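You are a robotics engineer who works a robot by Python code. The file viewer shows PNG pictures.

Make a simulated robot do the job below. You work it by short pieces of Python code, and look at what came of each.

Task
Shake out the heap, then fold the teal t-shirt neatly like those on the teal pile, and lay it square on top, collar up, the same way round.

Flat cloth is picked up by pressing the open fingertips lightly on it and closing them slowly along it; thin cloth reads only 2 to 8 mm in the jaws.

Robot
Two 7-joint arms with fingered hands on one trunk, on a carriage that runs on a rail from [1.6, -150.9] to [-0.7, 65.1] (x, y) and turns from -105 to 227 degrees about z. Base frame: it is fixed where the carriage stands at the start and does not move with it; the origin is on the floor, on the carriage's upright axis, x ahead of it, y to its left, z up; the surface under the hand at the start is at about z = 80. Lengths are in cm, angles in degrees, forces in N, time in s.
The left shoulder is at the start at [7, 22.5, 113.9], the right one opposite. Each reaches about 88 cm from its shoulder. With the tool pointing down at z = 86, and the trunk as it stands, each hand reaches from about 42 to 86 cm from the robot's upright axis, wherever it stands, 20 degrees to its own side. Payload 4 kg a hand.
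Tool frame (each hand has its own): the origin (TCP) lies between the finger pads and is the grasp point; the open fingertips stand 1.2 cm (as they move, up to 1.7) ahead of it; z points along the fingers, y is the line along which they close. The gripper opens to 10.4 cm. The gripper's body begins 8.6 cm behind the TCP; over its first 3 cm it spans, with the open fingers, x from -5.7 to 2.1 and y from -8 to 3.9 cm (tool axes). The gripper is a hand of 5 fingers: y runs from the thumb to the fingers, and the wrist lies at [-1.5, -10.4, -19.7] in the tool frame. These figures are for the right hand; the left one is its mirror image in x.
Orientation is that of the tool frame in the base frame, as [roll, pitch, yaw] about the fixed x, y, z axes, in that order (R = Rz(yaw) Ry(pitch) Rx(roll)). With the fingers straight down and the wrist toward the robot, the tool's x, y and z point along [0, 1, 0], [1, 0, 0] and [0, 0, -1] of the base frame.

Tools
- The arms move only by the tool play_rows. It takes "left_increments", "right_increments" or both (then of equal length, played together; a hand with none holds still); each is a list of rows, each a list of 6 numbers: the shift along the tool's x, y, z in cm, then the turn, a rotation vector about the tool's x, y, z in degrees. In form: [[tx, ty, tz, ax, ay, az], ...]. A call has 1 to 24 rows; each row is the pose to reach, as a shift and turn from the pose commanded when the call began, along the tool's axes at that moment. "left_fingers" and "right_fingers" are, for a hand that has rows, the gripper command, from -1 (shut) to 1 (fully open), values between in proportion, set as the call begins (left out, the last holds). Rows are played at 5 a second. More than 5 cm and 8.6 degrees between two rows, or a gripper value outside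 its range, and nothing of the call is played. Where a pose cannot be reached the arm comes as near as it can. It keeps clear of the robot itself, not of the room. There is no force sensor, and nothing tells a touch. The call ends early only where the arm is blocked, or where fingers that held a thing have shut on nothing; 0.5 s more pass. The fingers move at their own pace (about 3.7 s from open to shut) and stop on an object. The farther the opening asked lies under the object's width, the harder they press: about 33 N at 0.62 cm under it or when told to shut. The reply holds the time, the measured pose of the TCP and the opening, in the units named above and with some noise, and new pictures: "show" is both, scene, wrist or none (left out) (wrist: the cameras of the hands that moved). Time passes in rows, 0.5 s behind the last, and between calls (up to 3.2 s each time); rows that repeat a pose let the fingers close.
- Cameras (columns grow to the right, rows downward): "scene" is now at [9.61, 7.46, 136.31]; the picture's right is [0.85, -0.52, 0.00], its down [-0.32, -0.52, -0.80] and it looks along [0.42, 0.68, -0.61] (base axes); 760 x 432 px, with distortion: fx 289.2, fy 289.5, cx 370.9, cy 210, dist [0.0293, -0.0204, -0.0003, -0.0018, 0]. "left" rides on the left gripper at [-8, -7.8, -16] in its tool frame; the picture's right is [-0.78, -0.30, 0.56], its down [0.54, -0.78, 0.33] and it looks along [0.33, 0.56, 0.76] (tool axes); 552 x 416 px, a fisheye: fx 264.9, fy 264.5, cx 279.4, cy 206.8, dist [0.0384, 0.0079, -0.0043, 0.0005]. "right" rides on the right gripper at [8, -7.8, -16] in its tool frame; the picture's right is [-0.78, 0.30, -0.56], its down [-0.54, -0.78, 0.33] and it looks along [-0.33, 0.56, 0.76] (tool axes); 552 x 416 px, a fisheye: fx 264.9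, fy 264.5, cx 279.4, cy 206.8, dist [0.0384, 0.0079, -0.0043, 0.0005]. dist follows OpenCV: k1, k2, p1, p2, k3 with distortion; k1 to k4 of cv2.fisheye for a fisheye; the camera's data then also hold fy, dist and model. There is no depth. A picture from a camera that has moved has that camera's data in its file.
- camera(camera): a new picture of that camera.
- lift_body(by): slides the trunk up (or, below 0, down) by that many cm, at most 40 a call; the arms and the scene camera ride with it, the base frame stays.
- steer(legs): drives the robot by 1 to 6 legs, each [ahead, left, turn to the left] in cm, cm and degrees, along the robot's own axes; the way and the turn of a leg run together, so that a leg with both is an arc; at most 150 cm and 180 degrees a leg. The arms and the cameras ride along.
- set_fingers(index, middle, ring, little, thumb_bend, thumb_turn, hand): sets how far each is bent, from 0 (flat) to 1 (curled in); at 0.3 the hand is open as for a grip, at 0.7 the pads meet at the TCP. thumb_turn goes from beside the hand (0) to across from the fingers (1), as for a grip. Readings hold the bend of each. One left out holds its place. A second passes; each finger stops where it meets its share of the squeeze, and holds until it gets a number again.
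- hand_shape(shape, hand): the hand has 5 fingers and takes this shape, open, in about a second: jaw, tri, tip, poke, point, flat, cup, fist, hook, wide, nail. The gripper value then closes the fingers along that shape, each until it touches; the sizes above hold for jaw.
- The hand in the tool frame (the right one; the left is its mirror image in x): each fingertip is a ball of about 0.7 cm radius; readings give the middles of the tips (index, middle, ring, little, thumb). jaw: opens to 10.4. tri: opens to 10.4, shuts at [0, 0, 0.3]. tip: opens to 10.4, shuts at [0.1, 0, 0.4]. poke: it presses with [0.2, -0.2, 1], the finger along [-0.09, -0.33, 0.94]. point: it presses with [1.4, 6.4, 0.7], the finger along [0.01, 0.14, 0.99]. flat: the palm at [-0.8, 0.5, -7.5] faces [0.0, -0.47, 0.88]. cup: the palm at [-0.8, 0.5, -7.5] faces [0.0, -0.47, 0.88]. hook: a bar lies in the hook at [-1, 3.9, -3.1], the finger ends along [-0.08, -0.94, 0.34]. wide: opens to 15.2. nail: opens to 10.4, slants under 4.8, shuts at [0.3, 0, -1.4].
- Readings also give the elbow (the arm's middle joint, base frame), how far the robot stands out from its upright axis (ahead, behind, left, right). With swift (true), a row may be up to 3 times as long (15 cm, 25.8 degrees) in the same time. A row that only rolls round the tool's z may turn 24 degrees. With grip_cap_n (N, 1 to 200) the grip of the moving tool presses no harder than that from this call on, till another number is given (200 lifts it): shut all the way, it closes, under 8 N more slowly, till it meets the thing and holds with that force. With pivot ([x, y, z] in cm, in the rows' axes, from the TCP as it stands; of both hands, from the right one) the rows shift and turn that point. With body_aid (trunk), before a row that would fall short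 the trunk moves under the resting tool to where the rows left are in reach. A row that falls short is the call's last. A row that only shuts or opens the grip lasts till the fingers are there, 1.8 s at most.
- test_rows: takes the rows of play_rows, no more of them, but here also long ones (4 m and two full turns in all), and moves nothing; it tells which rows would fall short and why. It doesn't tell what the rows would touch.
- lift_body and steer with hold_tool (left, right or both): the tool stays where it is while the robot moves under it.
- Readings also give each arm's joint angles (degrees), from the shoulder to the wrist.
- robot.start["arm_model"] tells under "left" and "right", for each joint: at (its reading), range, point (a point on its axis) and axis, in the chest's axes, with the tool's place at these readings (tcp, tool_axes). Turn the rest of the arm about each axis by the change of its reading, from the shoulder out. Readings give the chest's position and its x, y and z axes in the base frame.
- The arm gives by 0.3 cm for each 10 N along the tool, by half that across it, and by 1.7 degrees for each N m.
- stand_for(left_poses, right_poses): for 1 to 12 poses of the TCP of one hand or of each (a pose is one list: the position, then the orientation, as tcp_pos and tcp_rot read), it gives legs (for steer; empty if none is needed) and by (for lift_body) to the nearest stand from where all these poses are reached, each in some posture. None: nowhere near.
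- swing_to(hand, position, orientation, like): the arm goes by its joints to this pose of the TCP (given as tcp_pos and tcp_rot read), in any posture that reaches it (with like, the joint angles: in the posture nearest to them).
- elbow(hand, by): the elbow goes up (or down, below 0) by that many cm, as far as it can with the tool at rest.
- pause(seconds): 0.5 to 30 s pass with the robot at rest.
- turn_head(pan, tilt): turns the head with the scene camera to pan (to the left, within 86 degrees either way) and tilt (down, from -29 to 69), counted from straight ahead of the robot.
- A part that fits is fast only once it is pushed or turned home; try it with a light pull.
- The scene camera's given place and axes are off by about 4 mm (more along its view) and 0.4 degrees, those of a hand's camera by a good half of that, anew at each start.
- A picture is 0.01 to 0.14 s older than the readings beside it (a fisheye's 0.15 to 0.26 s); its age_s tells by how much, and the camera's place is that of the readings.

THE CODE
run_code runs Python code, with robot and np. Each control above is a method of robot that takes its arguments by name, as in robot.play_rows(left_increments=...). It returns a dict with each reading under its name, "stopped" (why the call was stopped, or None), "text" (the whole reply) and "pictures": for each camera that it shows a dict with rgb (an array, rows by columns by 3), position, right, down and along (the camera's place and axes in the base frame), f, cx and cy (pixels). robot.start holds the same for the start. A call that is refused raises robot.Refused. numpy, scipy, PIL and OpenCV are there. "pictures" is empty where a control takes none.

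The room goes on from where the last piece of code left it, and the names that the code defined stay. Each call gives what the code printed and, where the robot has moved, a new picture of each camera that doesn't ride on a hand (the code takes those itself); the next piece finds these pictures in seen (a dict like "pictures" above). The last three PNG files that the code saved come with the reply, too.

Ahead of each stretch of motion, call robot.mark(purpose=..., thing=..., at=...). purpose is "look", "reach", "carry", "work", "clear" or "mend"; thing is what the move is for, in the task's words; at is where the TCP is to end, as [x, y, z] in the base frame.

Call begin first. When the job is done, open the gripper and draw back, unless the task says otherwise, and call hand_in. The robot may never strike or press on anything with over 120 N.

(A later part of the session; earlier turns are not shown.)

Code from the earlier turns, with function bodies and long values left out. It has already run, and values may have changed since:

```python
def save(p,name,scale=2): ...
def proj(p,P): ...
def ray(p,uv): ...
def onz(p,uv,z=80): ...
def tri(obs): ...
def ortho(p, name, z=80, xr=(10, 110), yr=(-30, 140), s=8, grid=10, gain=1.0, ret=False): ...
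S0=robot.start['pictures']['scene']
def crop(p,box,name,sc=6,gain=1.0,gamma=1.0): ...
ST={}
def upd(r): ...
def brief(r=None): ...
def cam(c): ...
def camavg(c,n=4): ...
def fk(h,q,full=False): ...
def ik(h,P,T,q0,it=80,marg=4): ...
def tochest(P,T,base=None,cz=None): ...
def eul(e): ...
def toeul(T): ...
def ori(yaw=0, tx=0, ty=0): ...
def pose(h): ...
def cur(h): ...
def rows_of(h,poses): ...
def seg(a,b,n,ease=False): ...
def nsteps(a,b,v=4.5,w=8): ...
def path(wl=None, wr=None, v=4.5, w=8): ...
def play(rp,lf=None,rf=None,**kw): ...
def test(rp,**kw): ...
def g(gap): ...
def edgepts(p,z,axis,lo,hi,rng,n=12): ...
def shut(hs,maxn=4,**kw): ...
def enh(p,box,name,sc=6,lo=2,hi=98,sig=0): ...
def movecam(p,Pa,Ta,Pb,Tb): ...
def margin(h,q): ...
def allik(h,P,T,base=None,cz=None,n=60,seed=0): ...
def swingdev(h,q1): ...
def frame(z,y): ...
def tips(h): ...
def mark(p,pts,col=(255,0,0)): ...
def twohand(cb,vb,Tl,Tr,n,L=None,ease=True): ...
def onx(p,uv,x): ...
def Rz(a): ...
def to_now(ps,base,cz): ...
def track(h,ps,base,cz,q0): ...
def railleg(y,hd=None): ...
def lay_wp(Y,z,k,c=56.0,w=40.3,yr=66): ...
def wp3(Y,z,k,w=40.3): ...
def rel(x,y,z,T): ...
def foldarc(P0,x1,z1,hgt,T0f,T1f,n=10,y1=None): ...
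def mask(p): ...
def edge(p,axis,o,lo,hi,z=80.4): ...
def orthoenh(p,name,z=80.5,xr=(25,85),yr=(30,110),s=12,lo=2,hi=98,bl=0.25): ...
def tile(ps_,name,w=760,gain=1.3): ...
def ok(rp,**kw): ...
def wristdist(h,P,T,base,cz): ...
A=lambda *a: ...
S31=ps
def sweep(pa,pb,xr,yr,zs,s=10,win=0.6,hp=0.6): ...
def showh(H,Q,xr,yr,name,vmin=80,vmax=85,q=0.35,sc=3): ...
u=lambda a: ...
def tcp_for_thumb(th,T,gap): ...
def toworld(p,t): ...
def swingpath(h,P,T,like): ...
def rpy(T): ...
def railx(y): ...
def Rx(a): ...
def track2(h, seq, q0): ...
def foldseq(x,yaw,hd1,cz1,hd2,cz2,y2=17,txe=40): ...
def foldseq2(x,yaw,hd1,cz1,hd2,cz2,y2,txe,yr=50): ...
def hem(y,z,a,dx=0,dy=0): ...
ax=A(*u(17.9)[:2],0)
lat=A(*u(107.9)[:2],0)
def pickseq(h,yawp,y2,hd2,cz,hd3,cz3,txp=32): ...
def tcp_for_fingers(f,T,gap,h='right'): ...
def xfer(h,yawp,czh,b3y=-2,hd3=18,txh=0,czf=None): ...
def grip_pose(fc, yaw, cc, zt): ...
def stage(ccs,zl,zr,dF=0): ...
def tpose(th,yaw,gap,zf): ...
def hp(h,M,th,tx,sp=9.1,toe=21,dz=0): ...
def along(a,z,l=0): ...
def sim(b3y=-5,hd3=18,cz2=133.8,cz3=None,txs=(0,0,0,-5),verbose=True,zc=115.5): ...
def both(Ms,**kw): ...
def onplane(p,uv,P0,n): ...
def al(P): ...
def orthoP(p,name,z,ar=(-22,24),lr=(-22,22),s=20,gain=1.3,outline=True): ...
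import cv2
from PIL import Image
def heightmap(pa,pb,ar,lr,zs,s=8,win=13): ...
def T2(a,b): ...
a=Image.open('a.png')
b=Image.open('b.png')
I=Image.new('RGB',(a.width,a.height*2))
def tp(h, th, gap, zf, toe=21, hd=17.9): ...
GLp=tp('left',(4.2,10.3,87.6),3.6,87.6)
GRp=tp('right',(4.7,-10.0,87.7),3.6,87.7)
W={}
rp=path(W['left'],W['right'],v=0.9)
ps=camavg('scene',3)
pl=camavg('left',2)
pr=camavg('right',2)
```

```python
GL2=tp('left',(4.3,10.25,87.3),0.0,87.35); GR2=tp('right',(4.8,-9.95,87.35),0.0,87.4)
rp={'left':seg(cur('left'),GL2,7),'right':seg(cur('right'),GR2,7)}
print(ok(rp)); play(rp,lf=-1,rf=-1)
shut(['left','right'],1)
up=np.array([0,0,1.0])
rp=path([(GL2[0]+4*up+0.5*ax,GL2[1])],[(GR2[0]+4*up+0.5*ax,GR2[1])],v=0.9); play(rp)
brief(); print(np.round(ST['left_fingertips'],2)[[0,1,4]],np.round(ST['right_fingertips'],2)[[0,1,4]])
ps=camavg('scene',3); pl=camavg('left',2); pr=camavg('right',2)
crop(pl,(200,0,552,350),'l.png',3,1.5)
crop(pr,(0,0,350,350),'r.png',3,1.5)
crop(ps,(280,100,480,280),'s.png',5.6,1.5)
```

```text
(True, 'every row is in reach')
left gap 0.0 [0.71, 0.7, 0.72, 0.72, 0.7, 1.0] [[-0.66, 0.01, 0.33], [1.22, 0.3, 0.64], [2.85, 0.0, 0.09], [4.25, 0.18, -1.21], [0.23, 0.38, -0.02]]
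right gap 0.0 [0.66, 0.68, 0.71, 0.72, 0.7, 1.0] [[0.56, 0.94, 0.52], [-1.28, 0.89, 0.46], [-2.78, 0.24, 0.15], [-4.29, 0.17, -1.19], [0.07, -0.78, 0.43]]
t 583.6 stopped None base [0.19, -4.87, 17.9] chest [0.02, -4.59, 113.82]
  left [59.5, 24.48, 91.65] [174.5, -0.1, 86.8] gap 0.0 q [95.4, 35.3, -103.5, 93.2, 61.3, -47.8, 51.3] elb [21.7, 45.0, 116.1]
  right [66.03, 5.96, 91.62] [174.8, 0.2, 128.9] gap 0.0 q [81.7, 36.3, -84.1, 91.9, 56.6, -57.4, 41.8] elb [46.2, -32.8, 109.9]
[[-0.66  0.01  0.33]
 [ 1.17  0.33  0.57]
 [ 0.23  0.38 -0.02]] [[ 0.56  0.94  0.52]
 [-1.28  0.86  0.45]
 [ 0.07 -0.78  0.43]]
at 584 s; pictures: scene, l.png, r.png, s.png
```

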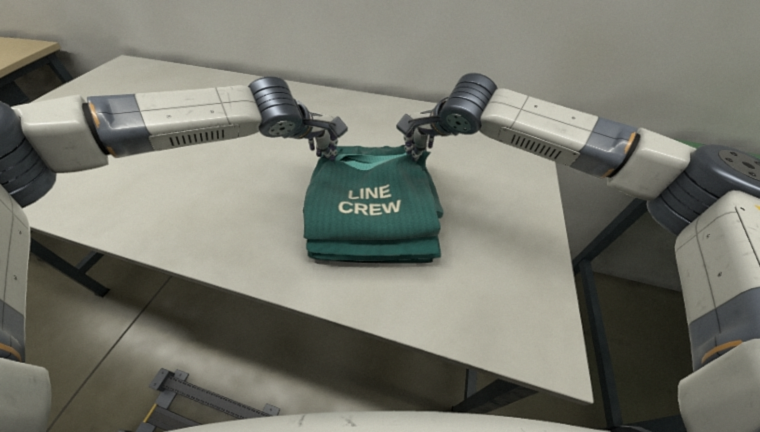

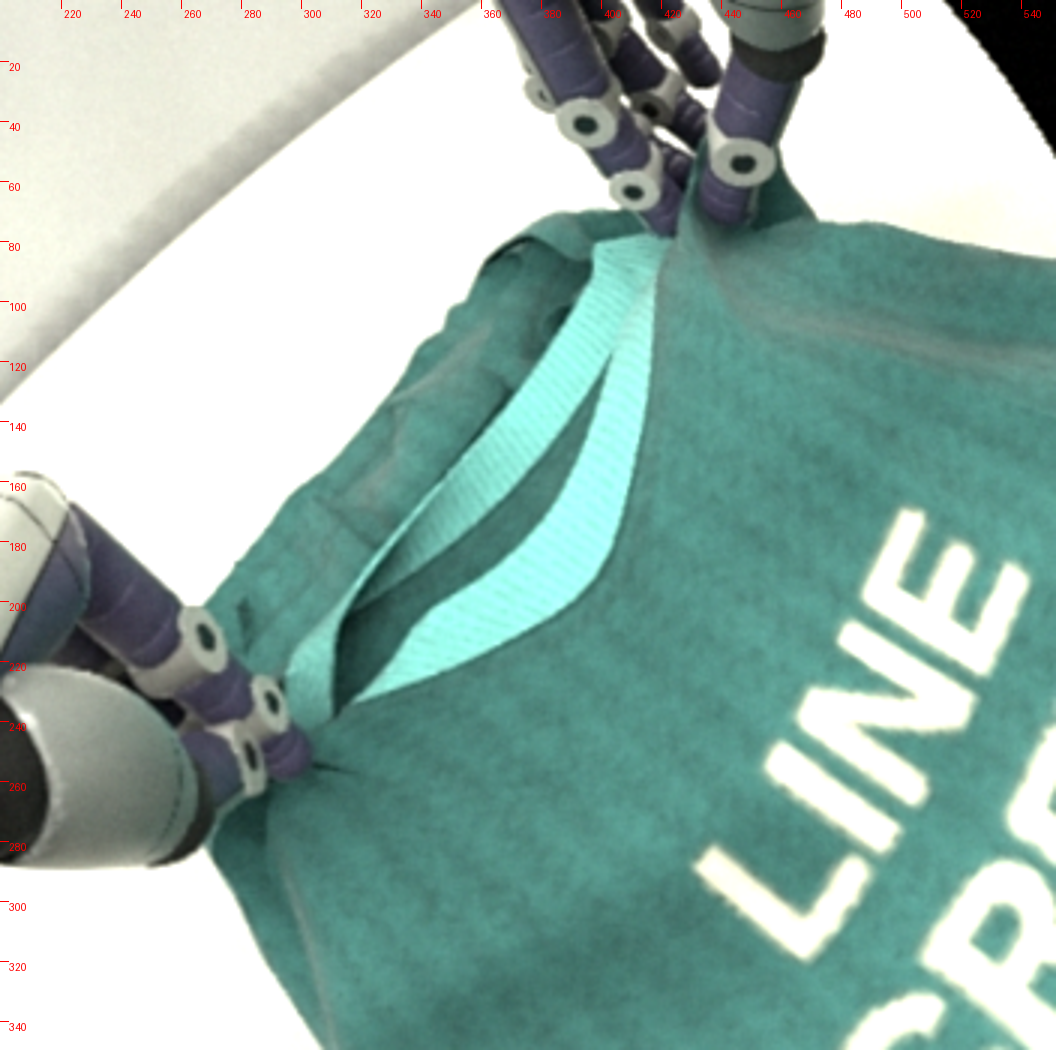

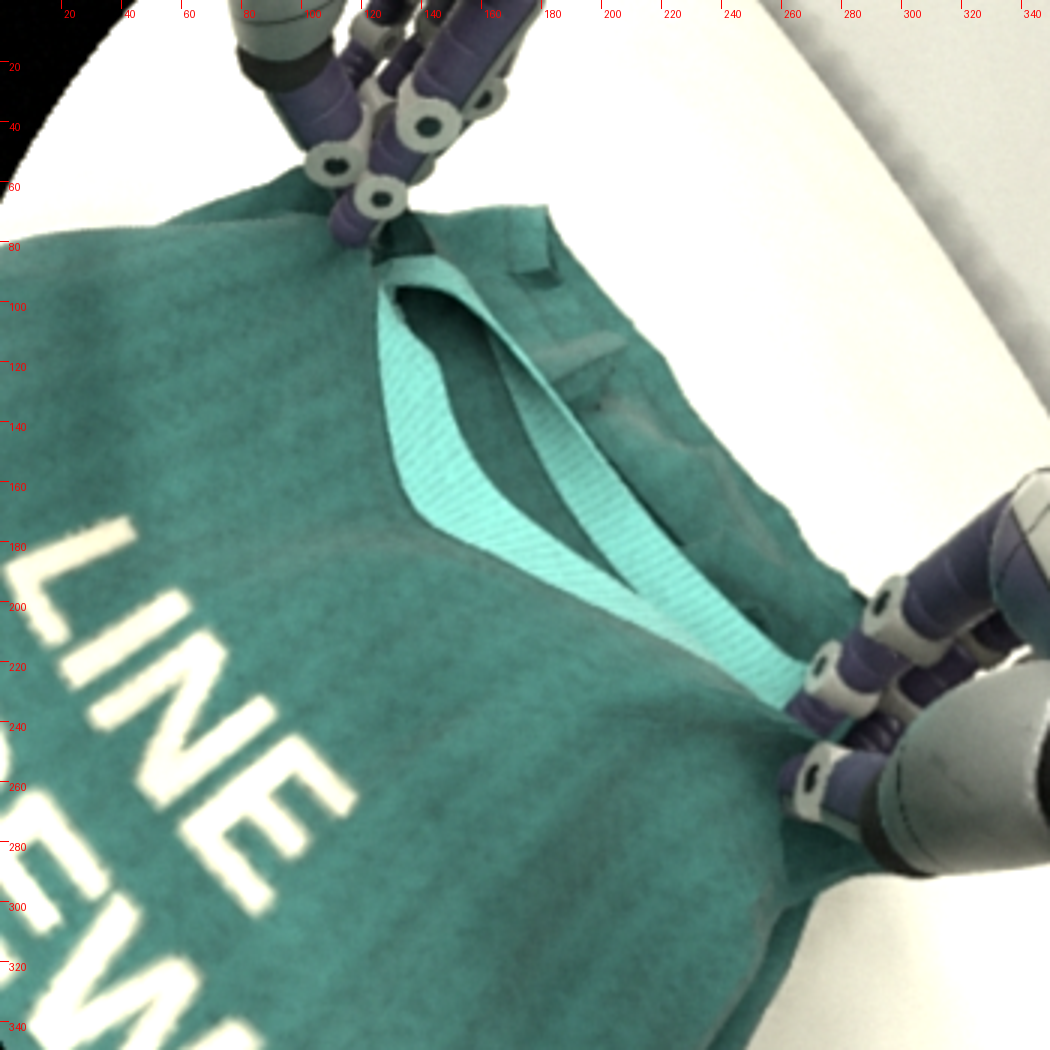

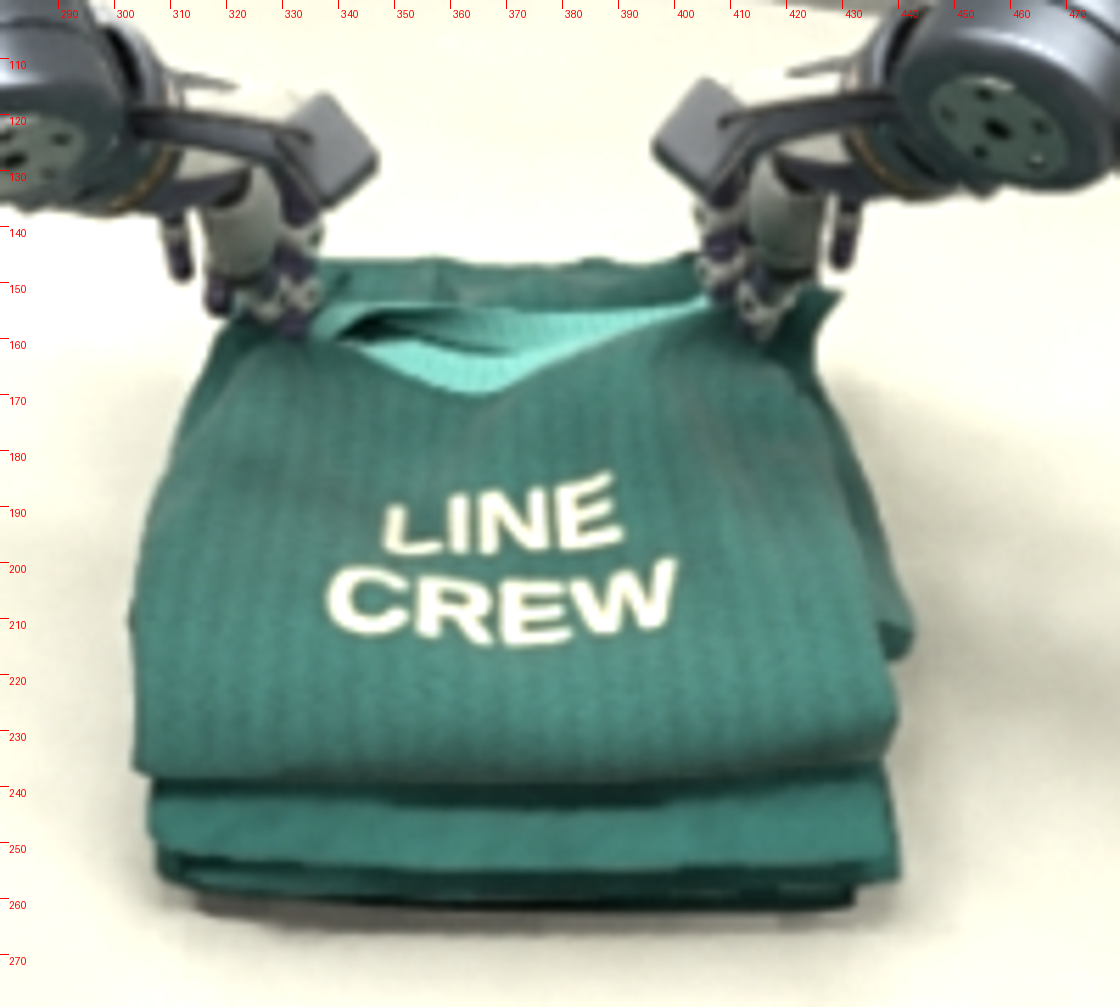

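```python
pl=camavg('left',4); pr=camavg('right',4)
crop(pr,(70,20,200,130),'r.png',8.5,2.0)
crop(pl,(240,200,350,310),'l.png',9,2.0)
crop(pl,(370,20,490,130),'s.png',9,2.0)
```

```text
at 584 s; pictures: r.png, l.png, s.png
```

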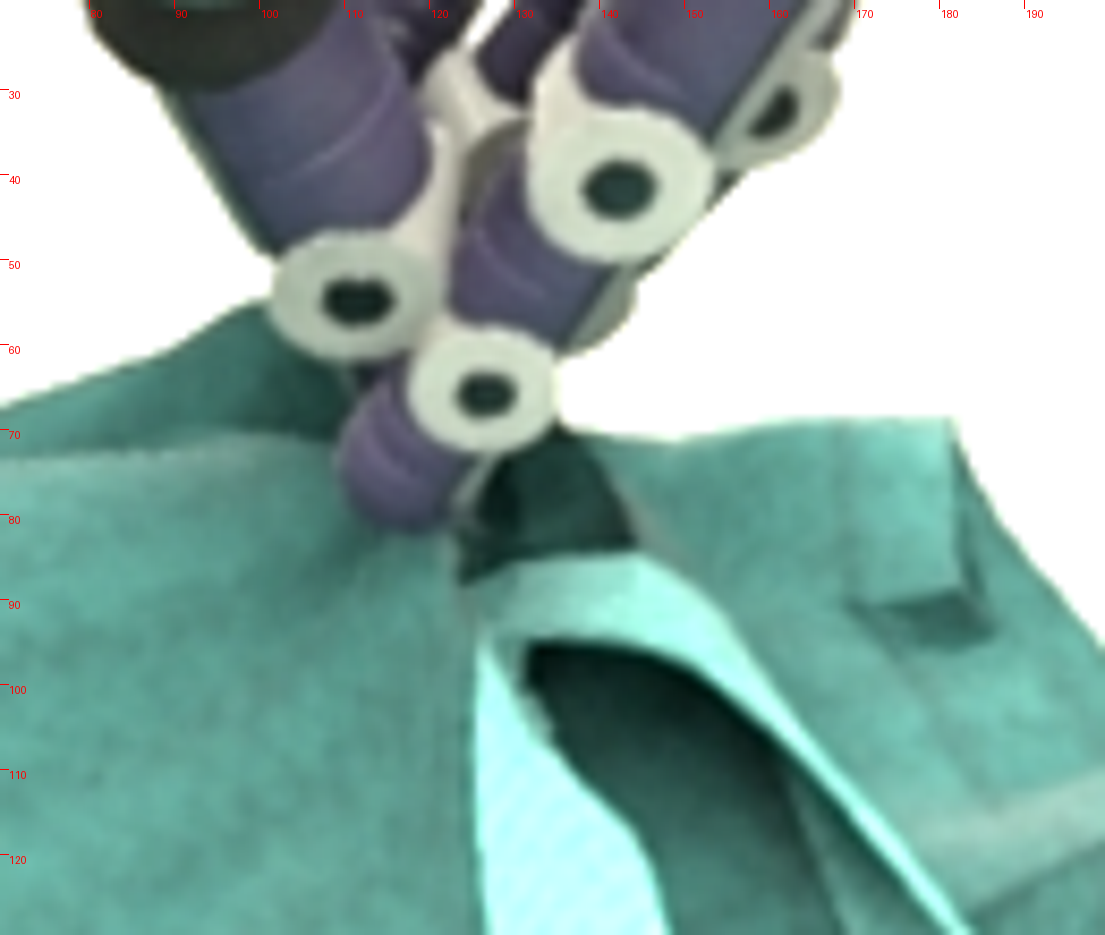

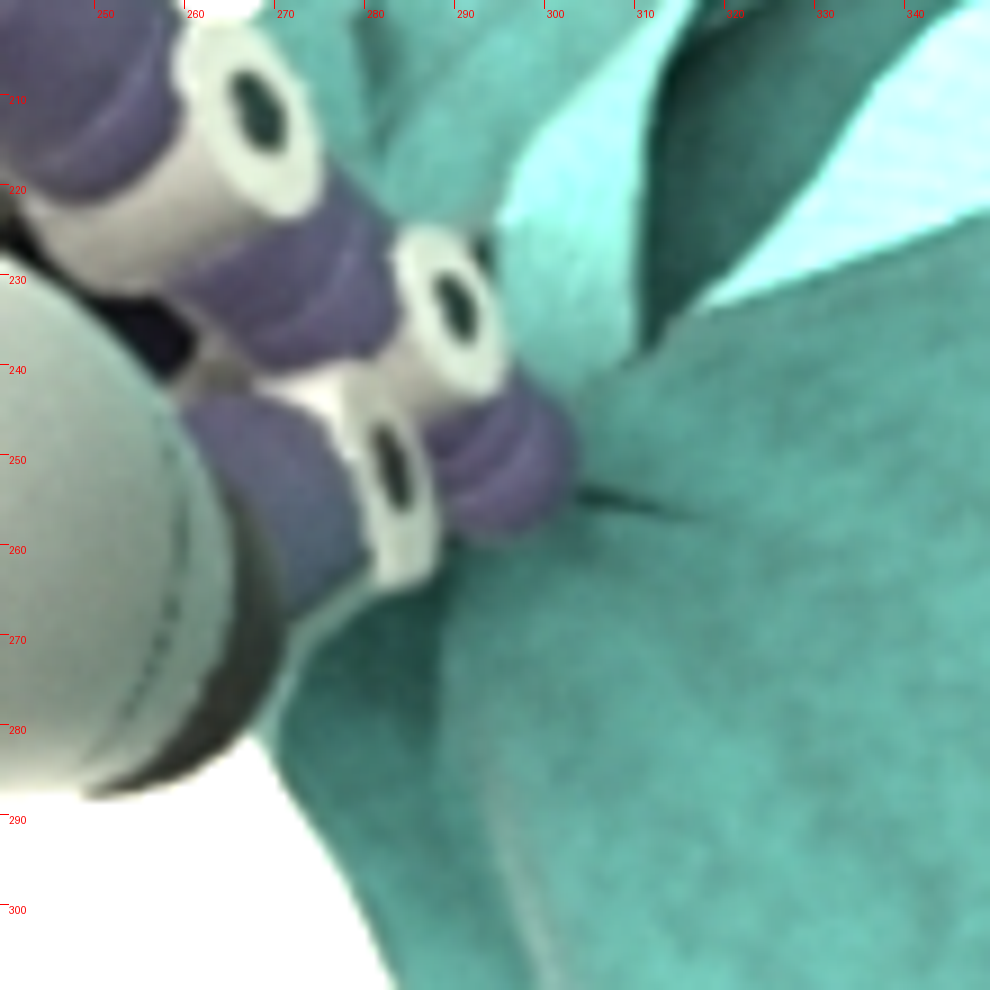

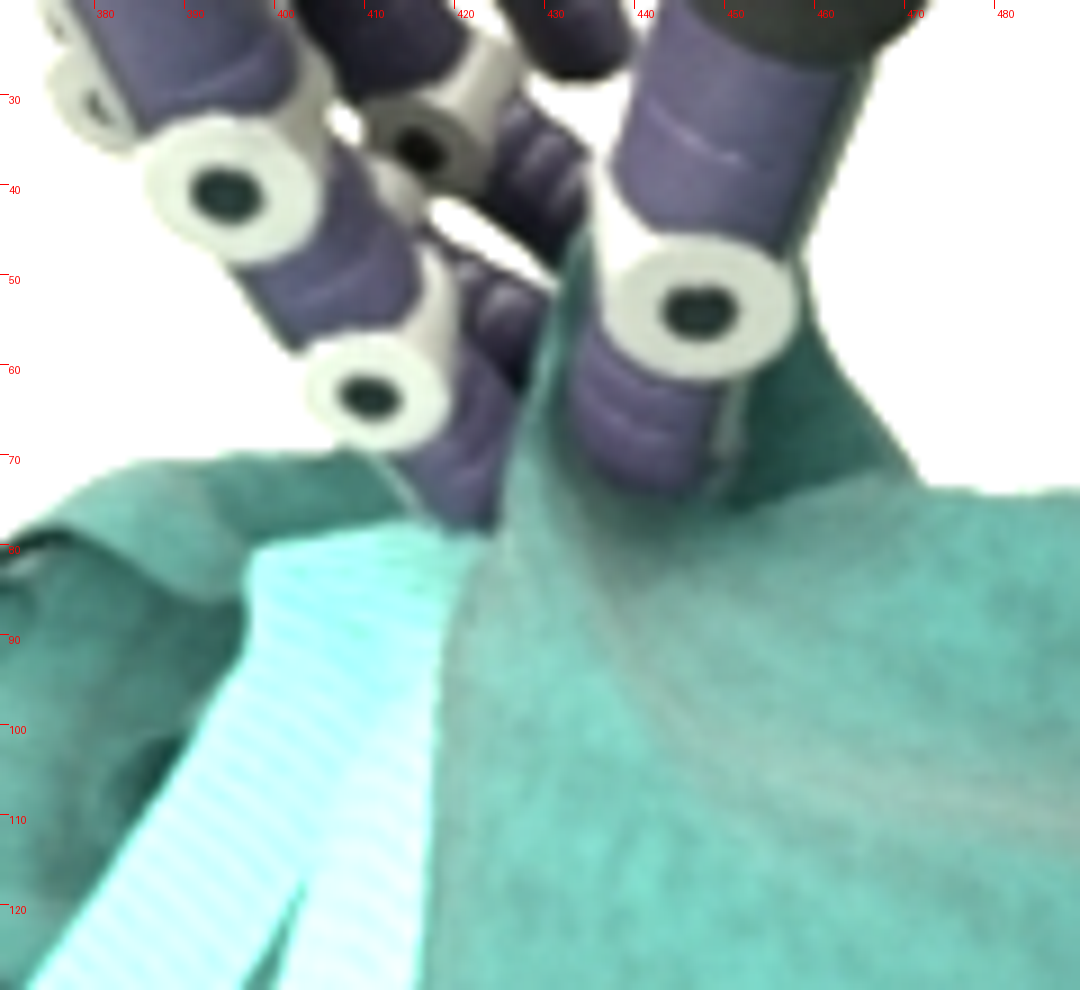

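```python
ps0=ps
PLc,TLc=cur('left'); PRc,TRc=cur('right')
tgt=(PLc+PRc)/2+5*ax+2.5*up
robot.mark(purpose='mend',thing='teal t-shirt, collar half',at=[round(float(x),1) for x in tgt])
wl=seg((PLc,TLc),(PLc+5*ax+2.5*up-0.3*lat,ori(17.9-21,-2)),8,ease=True); wr=seg((PRc,TRc),(PRc+5*ax+2.5*up+0.1*lat,ori(17.9+21,-2)),8,ease=True)
rp={'left':wl,'right':wr}; print(ok(rp)); play(rp)
brief(); print(np.round(ST['left_fingertips'],2)[[0,1,4]],np.round(ST['right_fingertips'],2)[[0,1,4]])
ps=camavg('scene',3); pl=camavg('left',2); pr=camavg('right',2)
crop(pl,(200,0,552,350),'l.png',3,1.5)
crop(pr,(0,0,350,350),'r.png',3,1.5)
crop(ps,(280,100,480,280),'s.png',5.6,1.5)
```

```text
(True, 'every row is in reach')
t 586.0 stopped None base [0.19, -4.88, 17.9] chest [0.01, -4.58, 113.79]
  left [64.28, 25.69, 94.17] [-178.1, 0.1, 86.8] gap 0.0 q [96.8, 25.9, -100.9, 72.8, 80.7, -53.1, 31.6] elb [25.5, 41.0, 117.1]
  right [70.79, 7.63, 94.2] [-178.1, 0.3, 128.9] gap 0.0 q [87.0, 26.5, -84.0, 71.2, 70.6, -61.7, 26.8] elb [47.5, -27.0, 112.4]
[[-0.66  0.01  0.33]
 [ 1.17  0.33  0.57]
 [ 0.23  0.38 -0.02]] [[ 0.56  0.94  0.52]
 [-1.28  0.86  0.45]
 [ 0.07 -0.78  0.43]]
at 586 s; pictures: scene, l.png, r.png, s.png
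```

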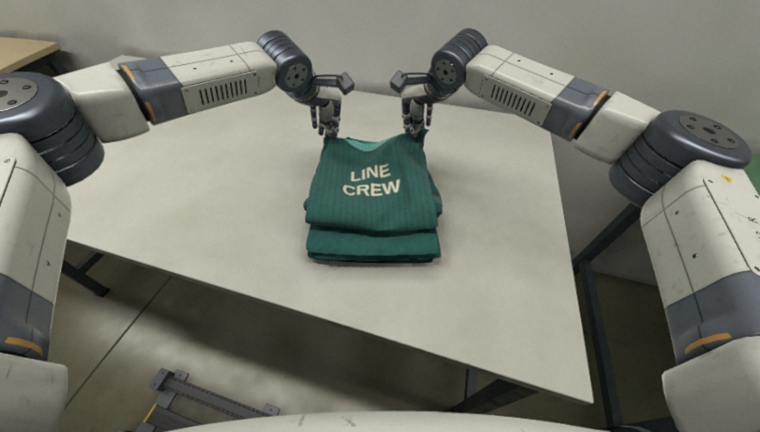

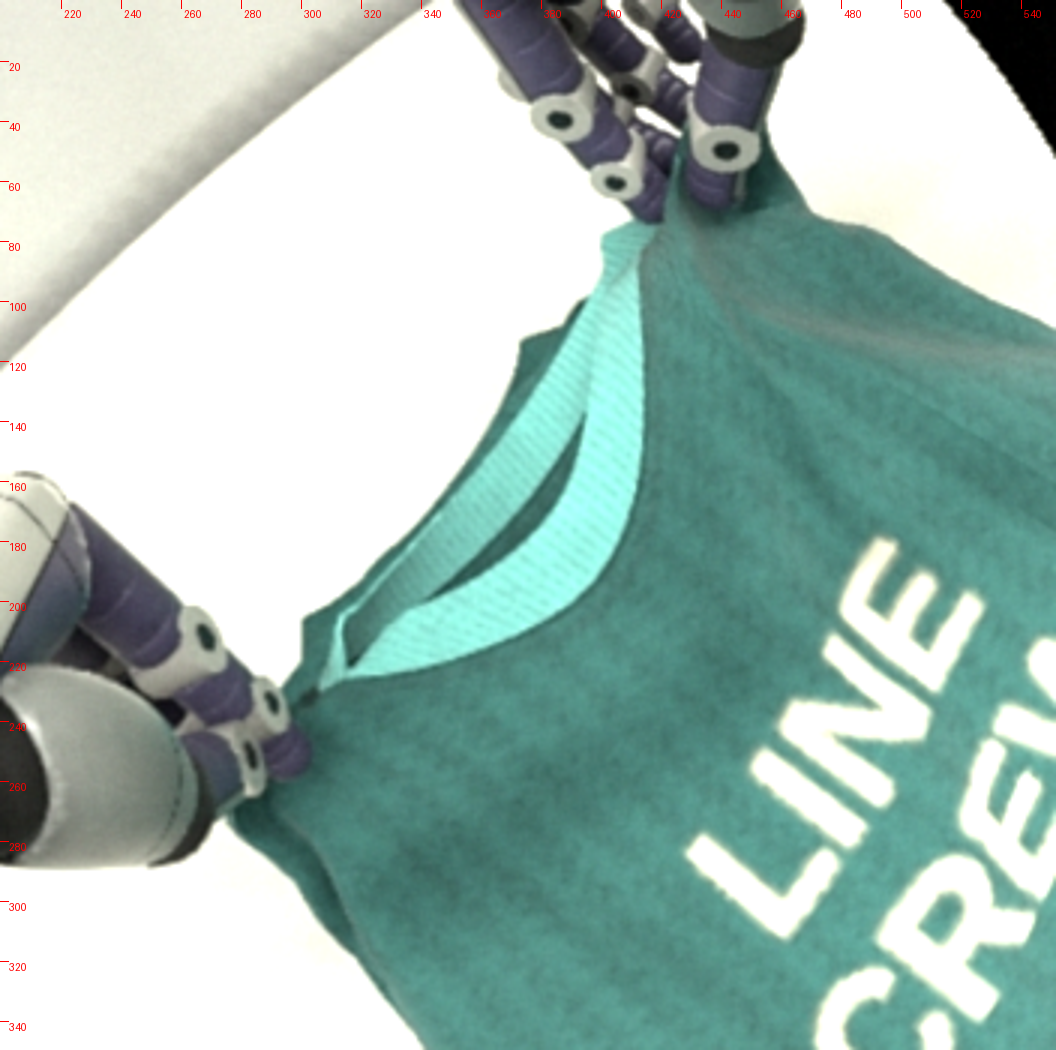

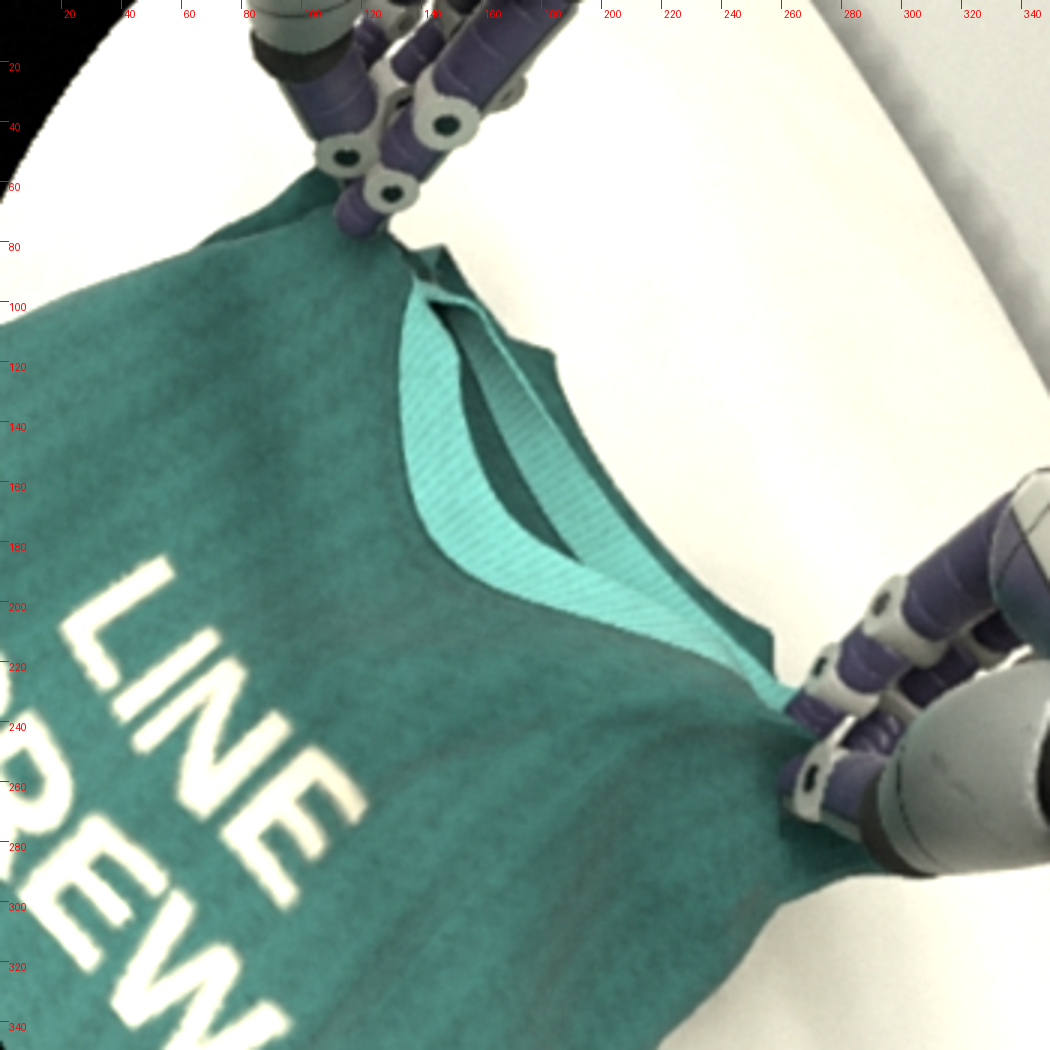

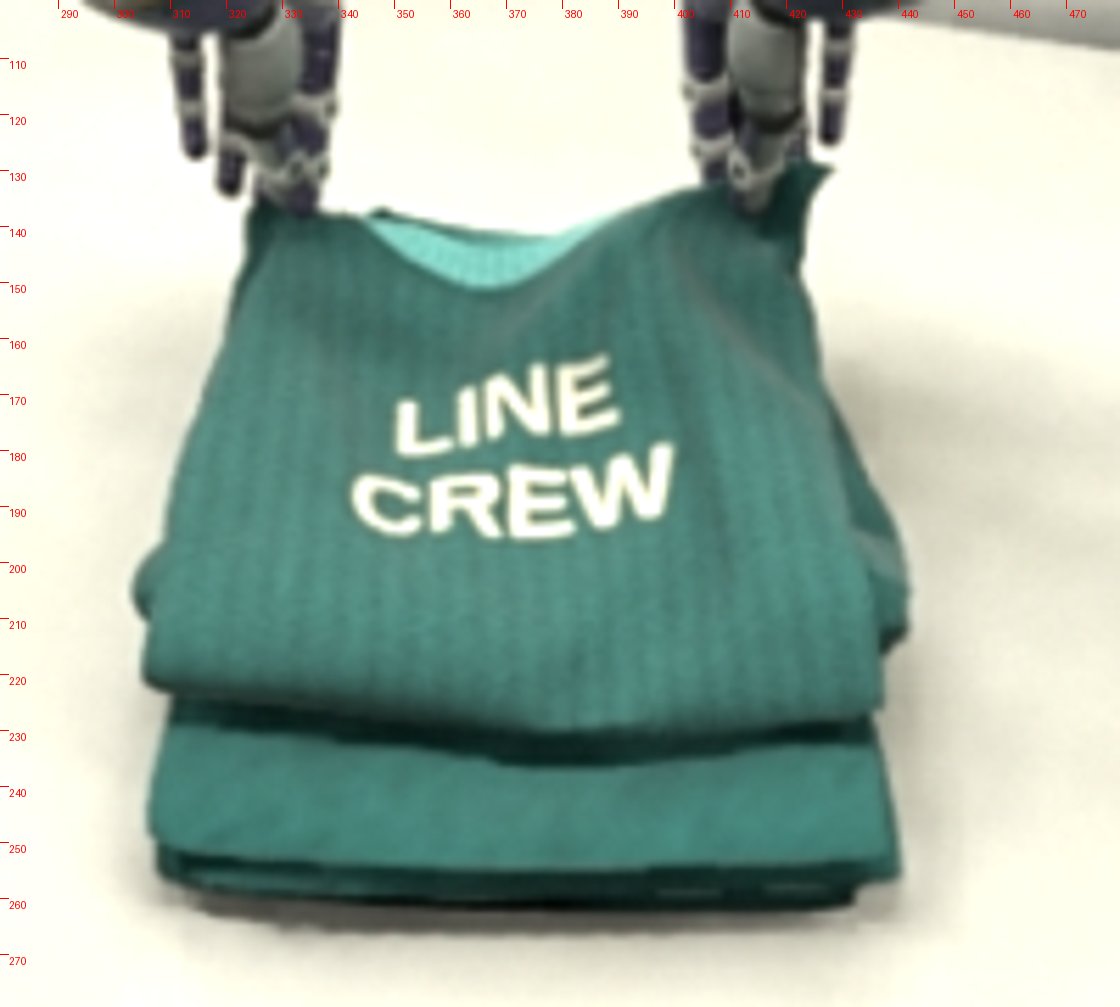

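```python
pl=camavg('left',4); pr=camavg('right',4)
for z in [85.5,86.5,87.5]:
    print(z,'hem L corner',al(onz(pr,(147,82),z)),'pile tip',al(onz(pr,(184,117),z)),'R',al(onz(pl,(393,101),z)), 'near edge',[al(onz(ps,uv,z)).tolist() for uv in [(306,221),(380,230),(437,225),(303,205),(441,208)]])
print('R tip',T2((pl,(400.5,78)),(pr,(262,232))))
print([al(x).tolist() for x in tips('left')]); print([al(x).tolist() for x in tips('right')])
crop(pr,(100,55,210,150),'r.png',9,2.2)
crop(pl,(350,55,450,150),'l.png',9,2.2)
```

```text
85.5 hem L corner [16.9  12.96 85.5 ] pile tip [18.09  6.61 85.5 ] R [16.73 -9.54 85.5 ] near edge [[-9.32, 14.29, 85.5], [-11.73, -1.43, 85.5], [-10.46, -13.49, 85.5], [-4.81, 15.59, 85.5], [-5.76, -15.08, 85.5]]
86.5 hem L corner [16.27 12.25 86.5 ] pile tip [17.42  6.16 86.5 ] R [16.08 -8.97 86.5 ] near edge [[-10.1, 14.01, 86.5], [-12.46, -1.39, 86.5], [-11.21, -13.21, 86.5], [-5.68, 15.28, 86.5], [-6.61, -14.76, 86.5]]
87.5 hem L corner [15.64 11.55 87.5 ] pile tip [16.74  5.71 87.5 ] R [15.44 -8.39 87.5 ] near edge [[-10.87, 13.73, 87.5], [-13.18, -1.35, 87.5], [-11.96, -12.92, 87.5], [-6.55, 14.98, 87.5], [-7.46, -14.44, 87.5]]
R tip ([12.76, -7.97, 92.49], 0.23)
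[[10.21, 9.03, 93.84], [11.16, 10.62, 93.59], [11.39, 12.21, 94.11], [12.19, 13.53, 95.37], [10.89, 9.72, 94.18]]
[[11.76, -8.69, 93.65], [12.34, -10.44, 93.73], [12.31, -12.05, 94.06], [12.82, -13.47, 95.41], [10.33, -9.76, 93.8]]
at 586 s; pictures: r.png, l.png
```

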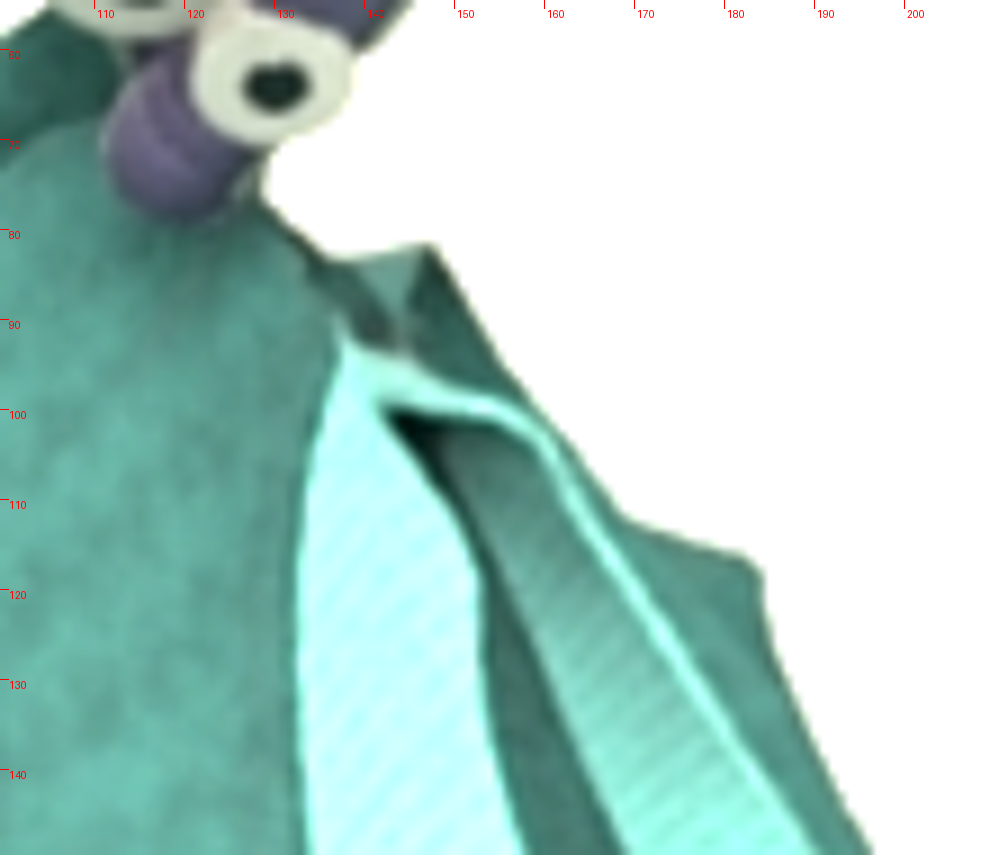

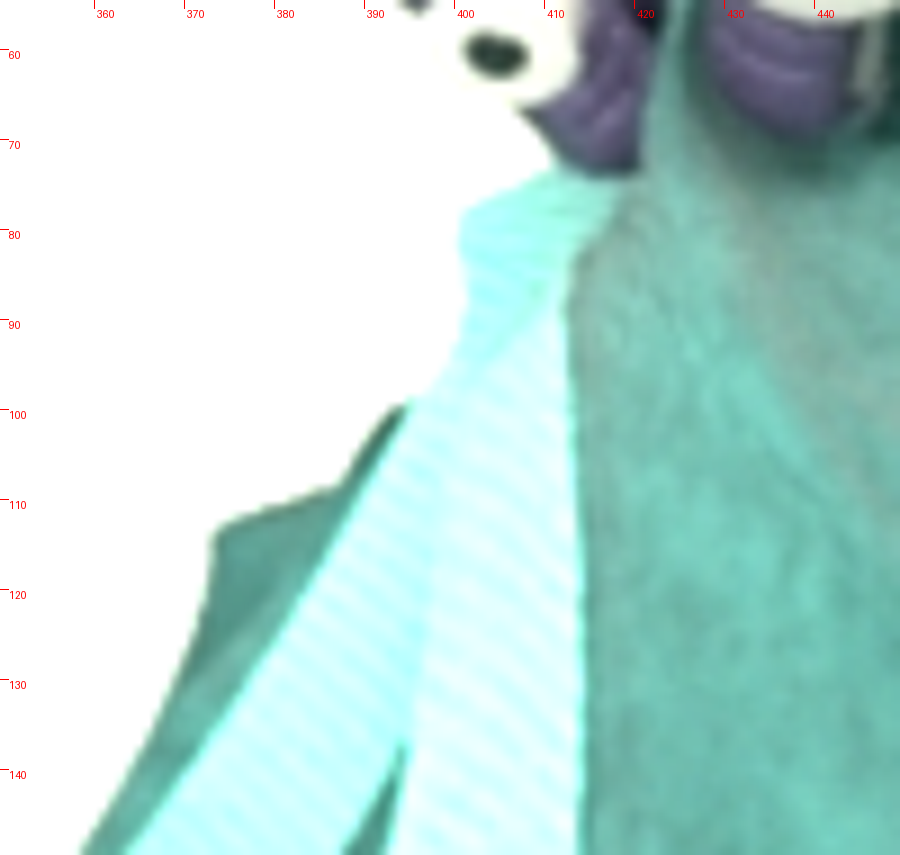

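```python
def blobs(p,box,thr):
    im=np.asarray(p['rgb']).astype(float); x0,y0,x1,y1=box
    m=(im[y0:y1,x0:x1,0]>thr).astype(np.uint8)
    n,lab,st,ce=cv2.connectedComponentsWithStats(m)
    return [(round(ce[i][0]+x0,1),round(ce[i][1]+y0,1),int(st[i][4])) for i in range(1,n) if st[i][4]>15]
print(blobs(pl,(400,150,552,416),140)); print(blobs(pr,(0,150,135,416),140))
```

```text
[(np.float64(501.7), np.float64(206.7), 858), (np.float64(484.7), np.float64(240.8), 1077), (np.float64(547.7), np.float64(221.3), 129), (np.float64(541.8), np.float64(242.6), 217), (np.float64(535.6), np.float64(274.3), 747), (np.float64(469.0), np.float64(265.8), 417), (np.float64(454.5), np.float64(294.8), 621), (np.float64(517.3), np.float64(310.2), 1232), (np.float64(492.4), np.float64(348.9), 906)]
[(np.float64(36.2), np.float64(205.7), 493), (np.float64(54.2), np.float64(224.7), 300), (np.float64(0.7), np.float64(228.5), 43), (np.float64(70.4), np.float64(245.6), 974), (np.float64(10.0), np.float64(261.9), 642), (np.float64(95.2), np.float64(272.3), 834), (np.float64(28.5), np.float64(294.3), 932), (np.float64(63.1), np.float64(332.7), 1424)]
at 586 s; pictures: none, as the robot has not moved
```

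```python
for nm,a,b in [('L',(454.5,294.8),(36.2,205.7)),('I',(469,265.8),(54.2,224.7)),('N',(484.7,240.8),(70.4,245.6)),('E',(501.7,206.7),(95.2,272.3)),('E2',(535.6,274.3),(28.5,294.3))]:
    print(nm,T2((pl,a),(pr,b)))
print('L top',T2((pl,(431,280)),(pr,(57,188))),'E top',T2((pl,(496,180)),(pr,(121,267))))
```

```text
L ([0.06, 4.02, 90.45], 0.18)
I ([0.5, 1.92, 90.88], 0.16)
N ([0.64, -0.01, 91.21], 0.17)
E ([0.94, -2.49, 91.72], 0.18)
E2 ([-3.8, -0.59, 90.28], 0.13)
L top ([2.03, 4.28, 90.38], 0.18) E top ([2.28, -3.36, 92.94], 0.31)
at 586 s; pictures: none, as the robot has not moved
```

```python
def tq(h,th,gap,tx,toe,roll,hd=17.9):
    s=1 if h=='left' else -1
    T=ori(hd-s*toe,tx,-s*roll)
    return tcp_for_thumb(along(th[0],th[2],th[1]),T,gap),T
def campos(h,PT):
    P,T=PT; return P+T@np.array([-8 if h=='left' else 8,-7.8,-16])
A1={'left':tq('left',(10.0,10.0,87.8),0,0,19,2),'right':tq('right',(10.0,-9.9,87.8),0,0,19,2)}
A2={'left':tq('left',(10.0,10.3,87.8),6.6,9,9,8),'right':tq('right',(10.0,-10.2,87.8),6.6,9,9,8)}
for X in [A1,A2]:
    print(al(X['left'][0]),al(X['right'][0]),al(campos('left',X['left'])),al(campos('right',X['right'])))
robot.mark(purpose='mend',thing='teal t-shirt, collar half',at=[round(float(x),1) for x in (A1['left'][0]+A1['right'][0])/2])
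rp={h:seg(cur(h),A1[h],6,ease=True) for h in A1}; print(ok(rp))
cl=np.linalg.norm(campos('left',A2['left'])-campos('right',A2['right'])); print(cl)
if cl>8:
    play(rp)
    rp={h:seg(cur(h),A2[h],12) for h in A2}; print(ok(rp)); play(rp,lf=g(6.6),rf=g(6.6))
    brief(); print([al(x).tolist() for x in tips('left')]); print([al(x).tolist() for x in tips('right')])
    ps=camavg('scene',3); pl=camavg('left',3); pr=camavg('right',3)
    crop(pl,(200,0,552,350),'l.png',3,1.5)
    crop(pr,(0,0,350,350),'r.png',3,1.5)
    crop(ps,(280,100,480,280),'s.png',5.6,1.5)
```

```text
[10.76  9.75 88.1 ] [10.76 -9.65 88.1 ] [  0.96   5.26 104.37] [  0.96  -5.16 104.37]
[13.97  9.8  88.73] [13.97 -9.7  88.73] [  2.97   5.58 104.28] [  2.97  -5.48 104.28]
(True, 'every row is in reach')
11.05881044119633
(True, 'every row is in reach')
t 591.0 stopped None base [0.19, -4.87, 17.9] chest [0.0, -4.61, 113.83]
  left [67.54, 26.91, 88.79] [171.1, 8.0, 99.1] gap 6.67 q [89.5, 27.1, -102.7, 73.3, 59.8, -40.0, 59.2] elb [25.2, 41.6, 113.1]
  right [73.61, 8.4, 88.72] [171.0, -8.0, 117.1] gap 6.53 q [77.4, 28.6, -82.1, 73.3, 52.7, -48.5, 48.6] elb [46.7, -28.5, 107.4]
[[17.83, 8.71, 89.1], [18.0, 10.24, 88.83], [18.31, 11.98, 89.03], [18.31, 13.57, 90.0], [9.8, 10.29, 87.89]]
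[[17.87, -8.53, 88.99], [18.22, -10.06, 88.79], [18.34, -11.69, 88.97], [18.78, -13.39, 89.93], [10.03, -10.2, 87.74]]
at 591 s; pictures: scene, l.png, r.png, s.png
```

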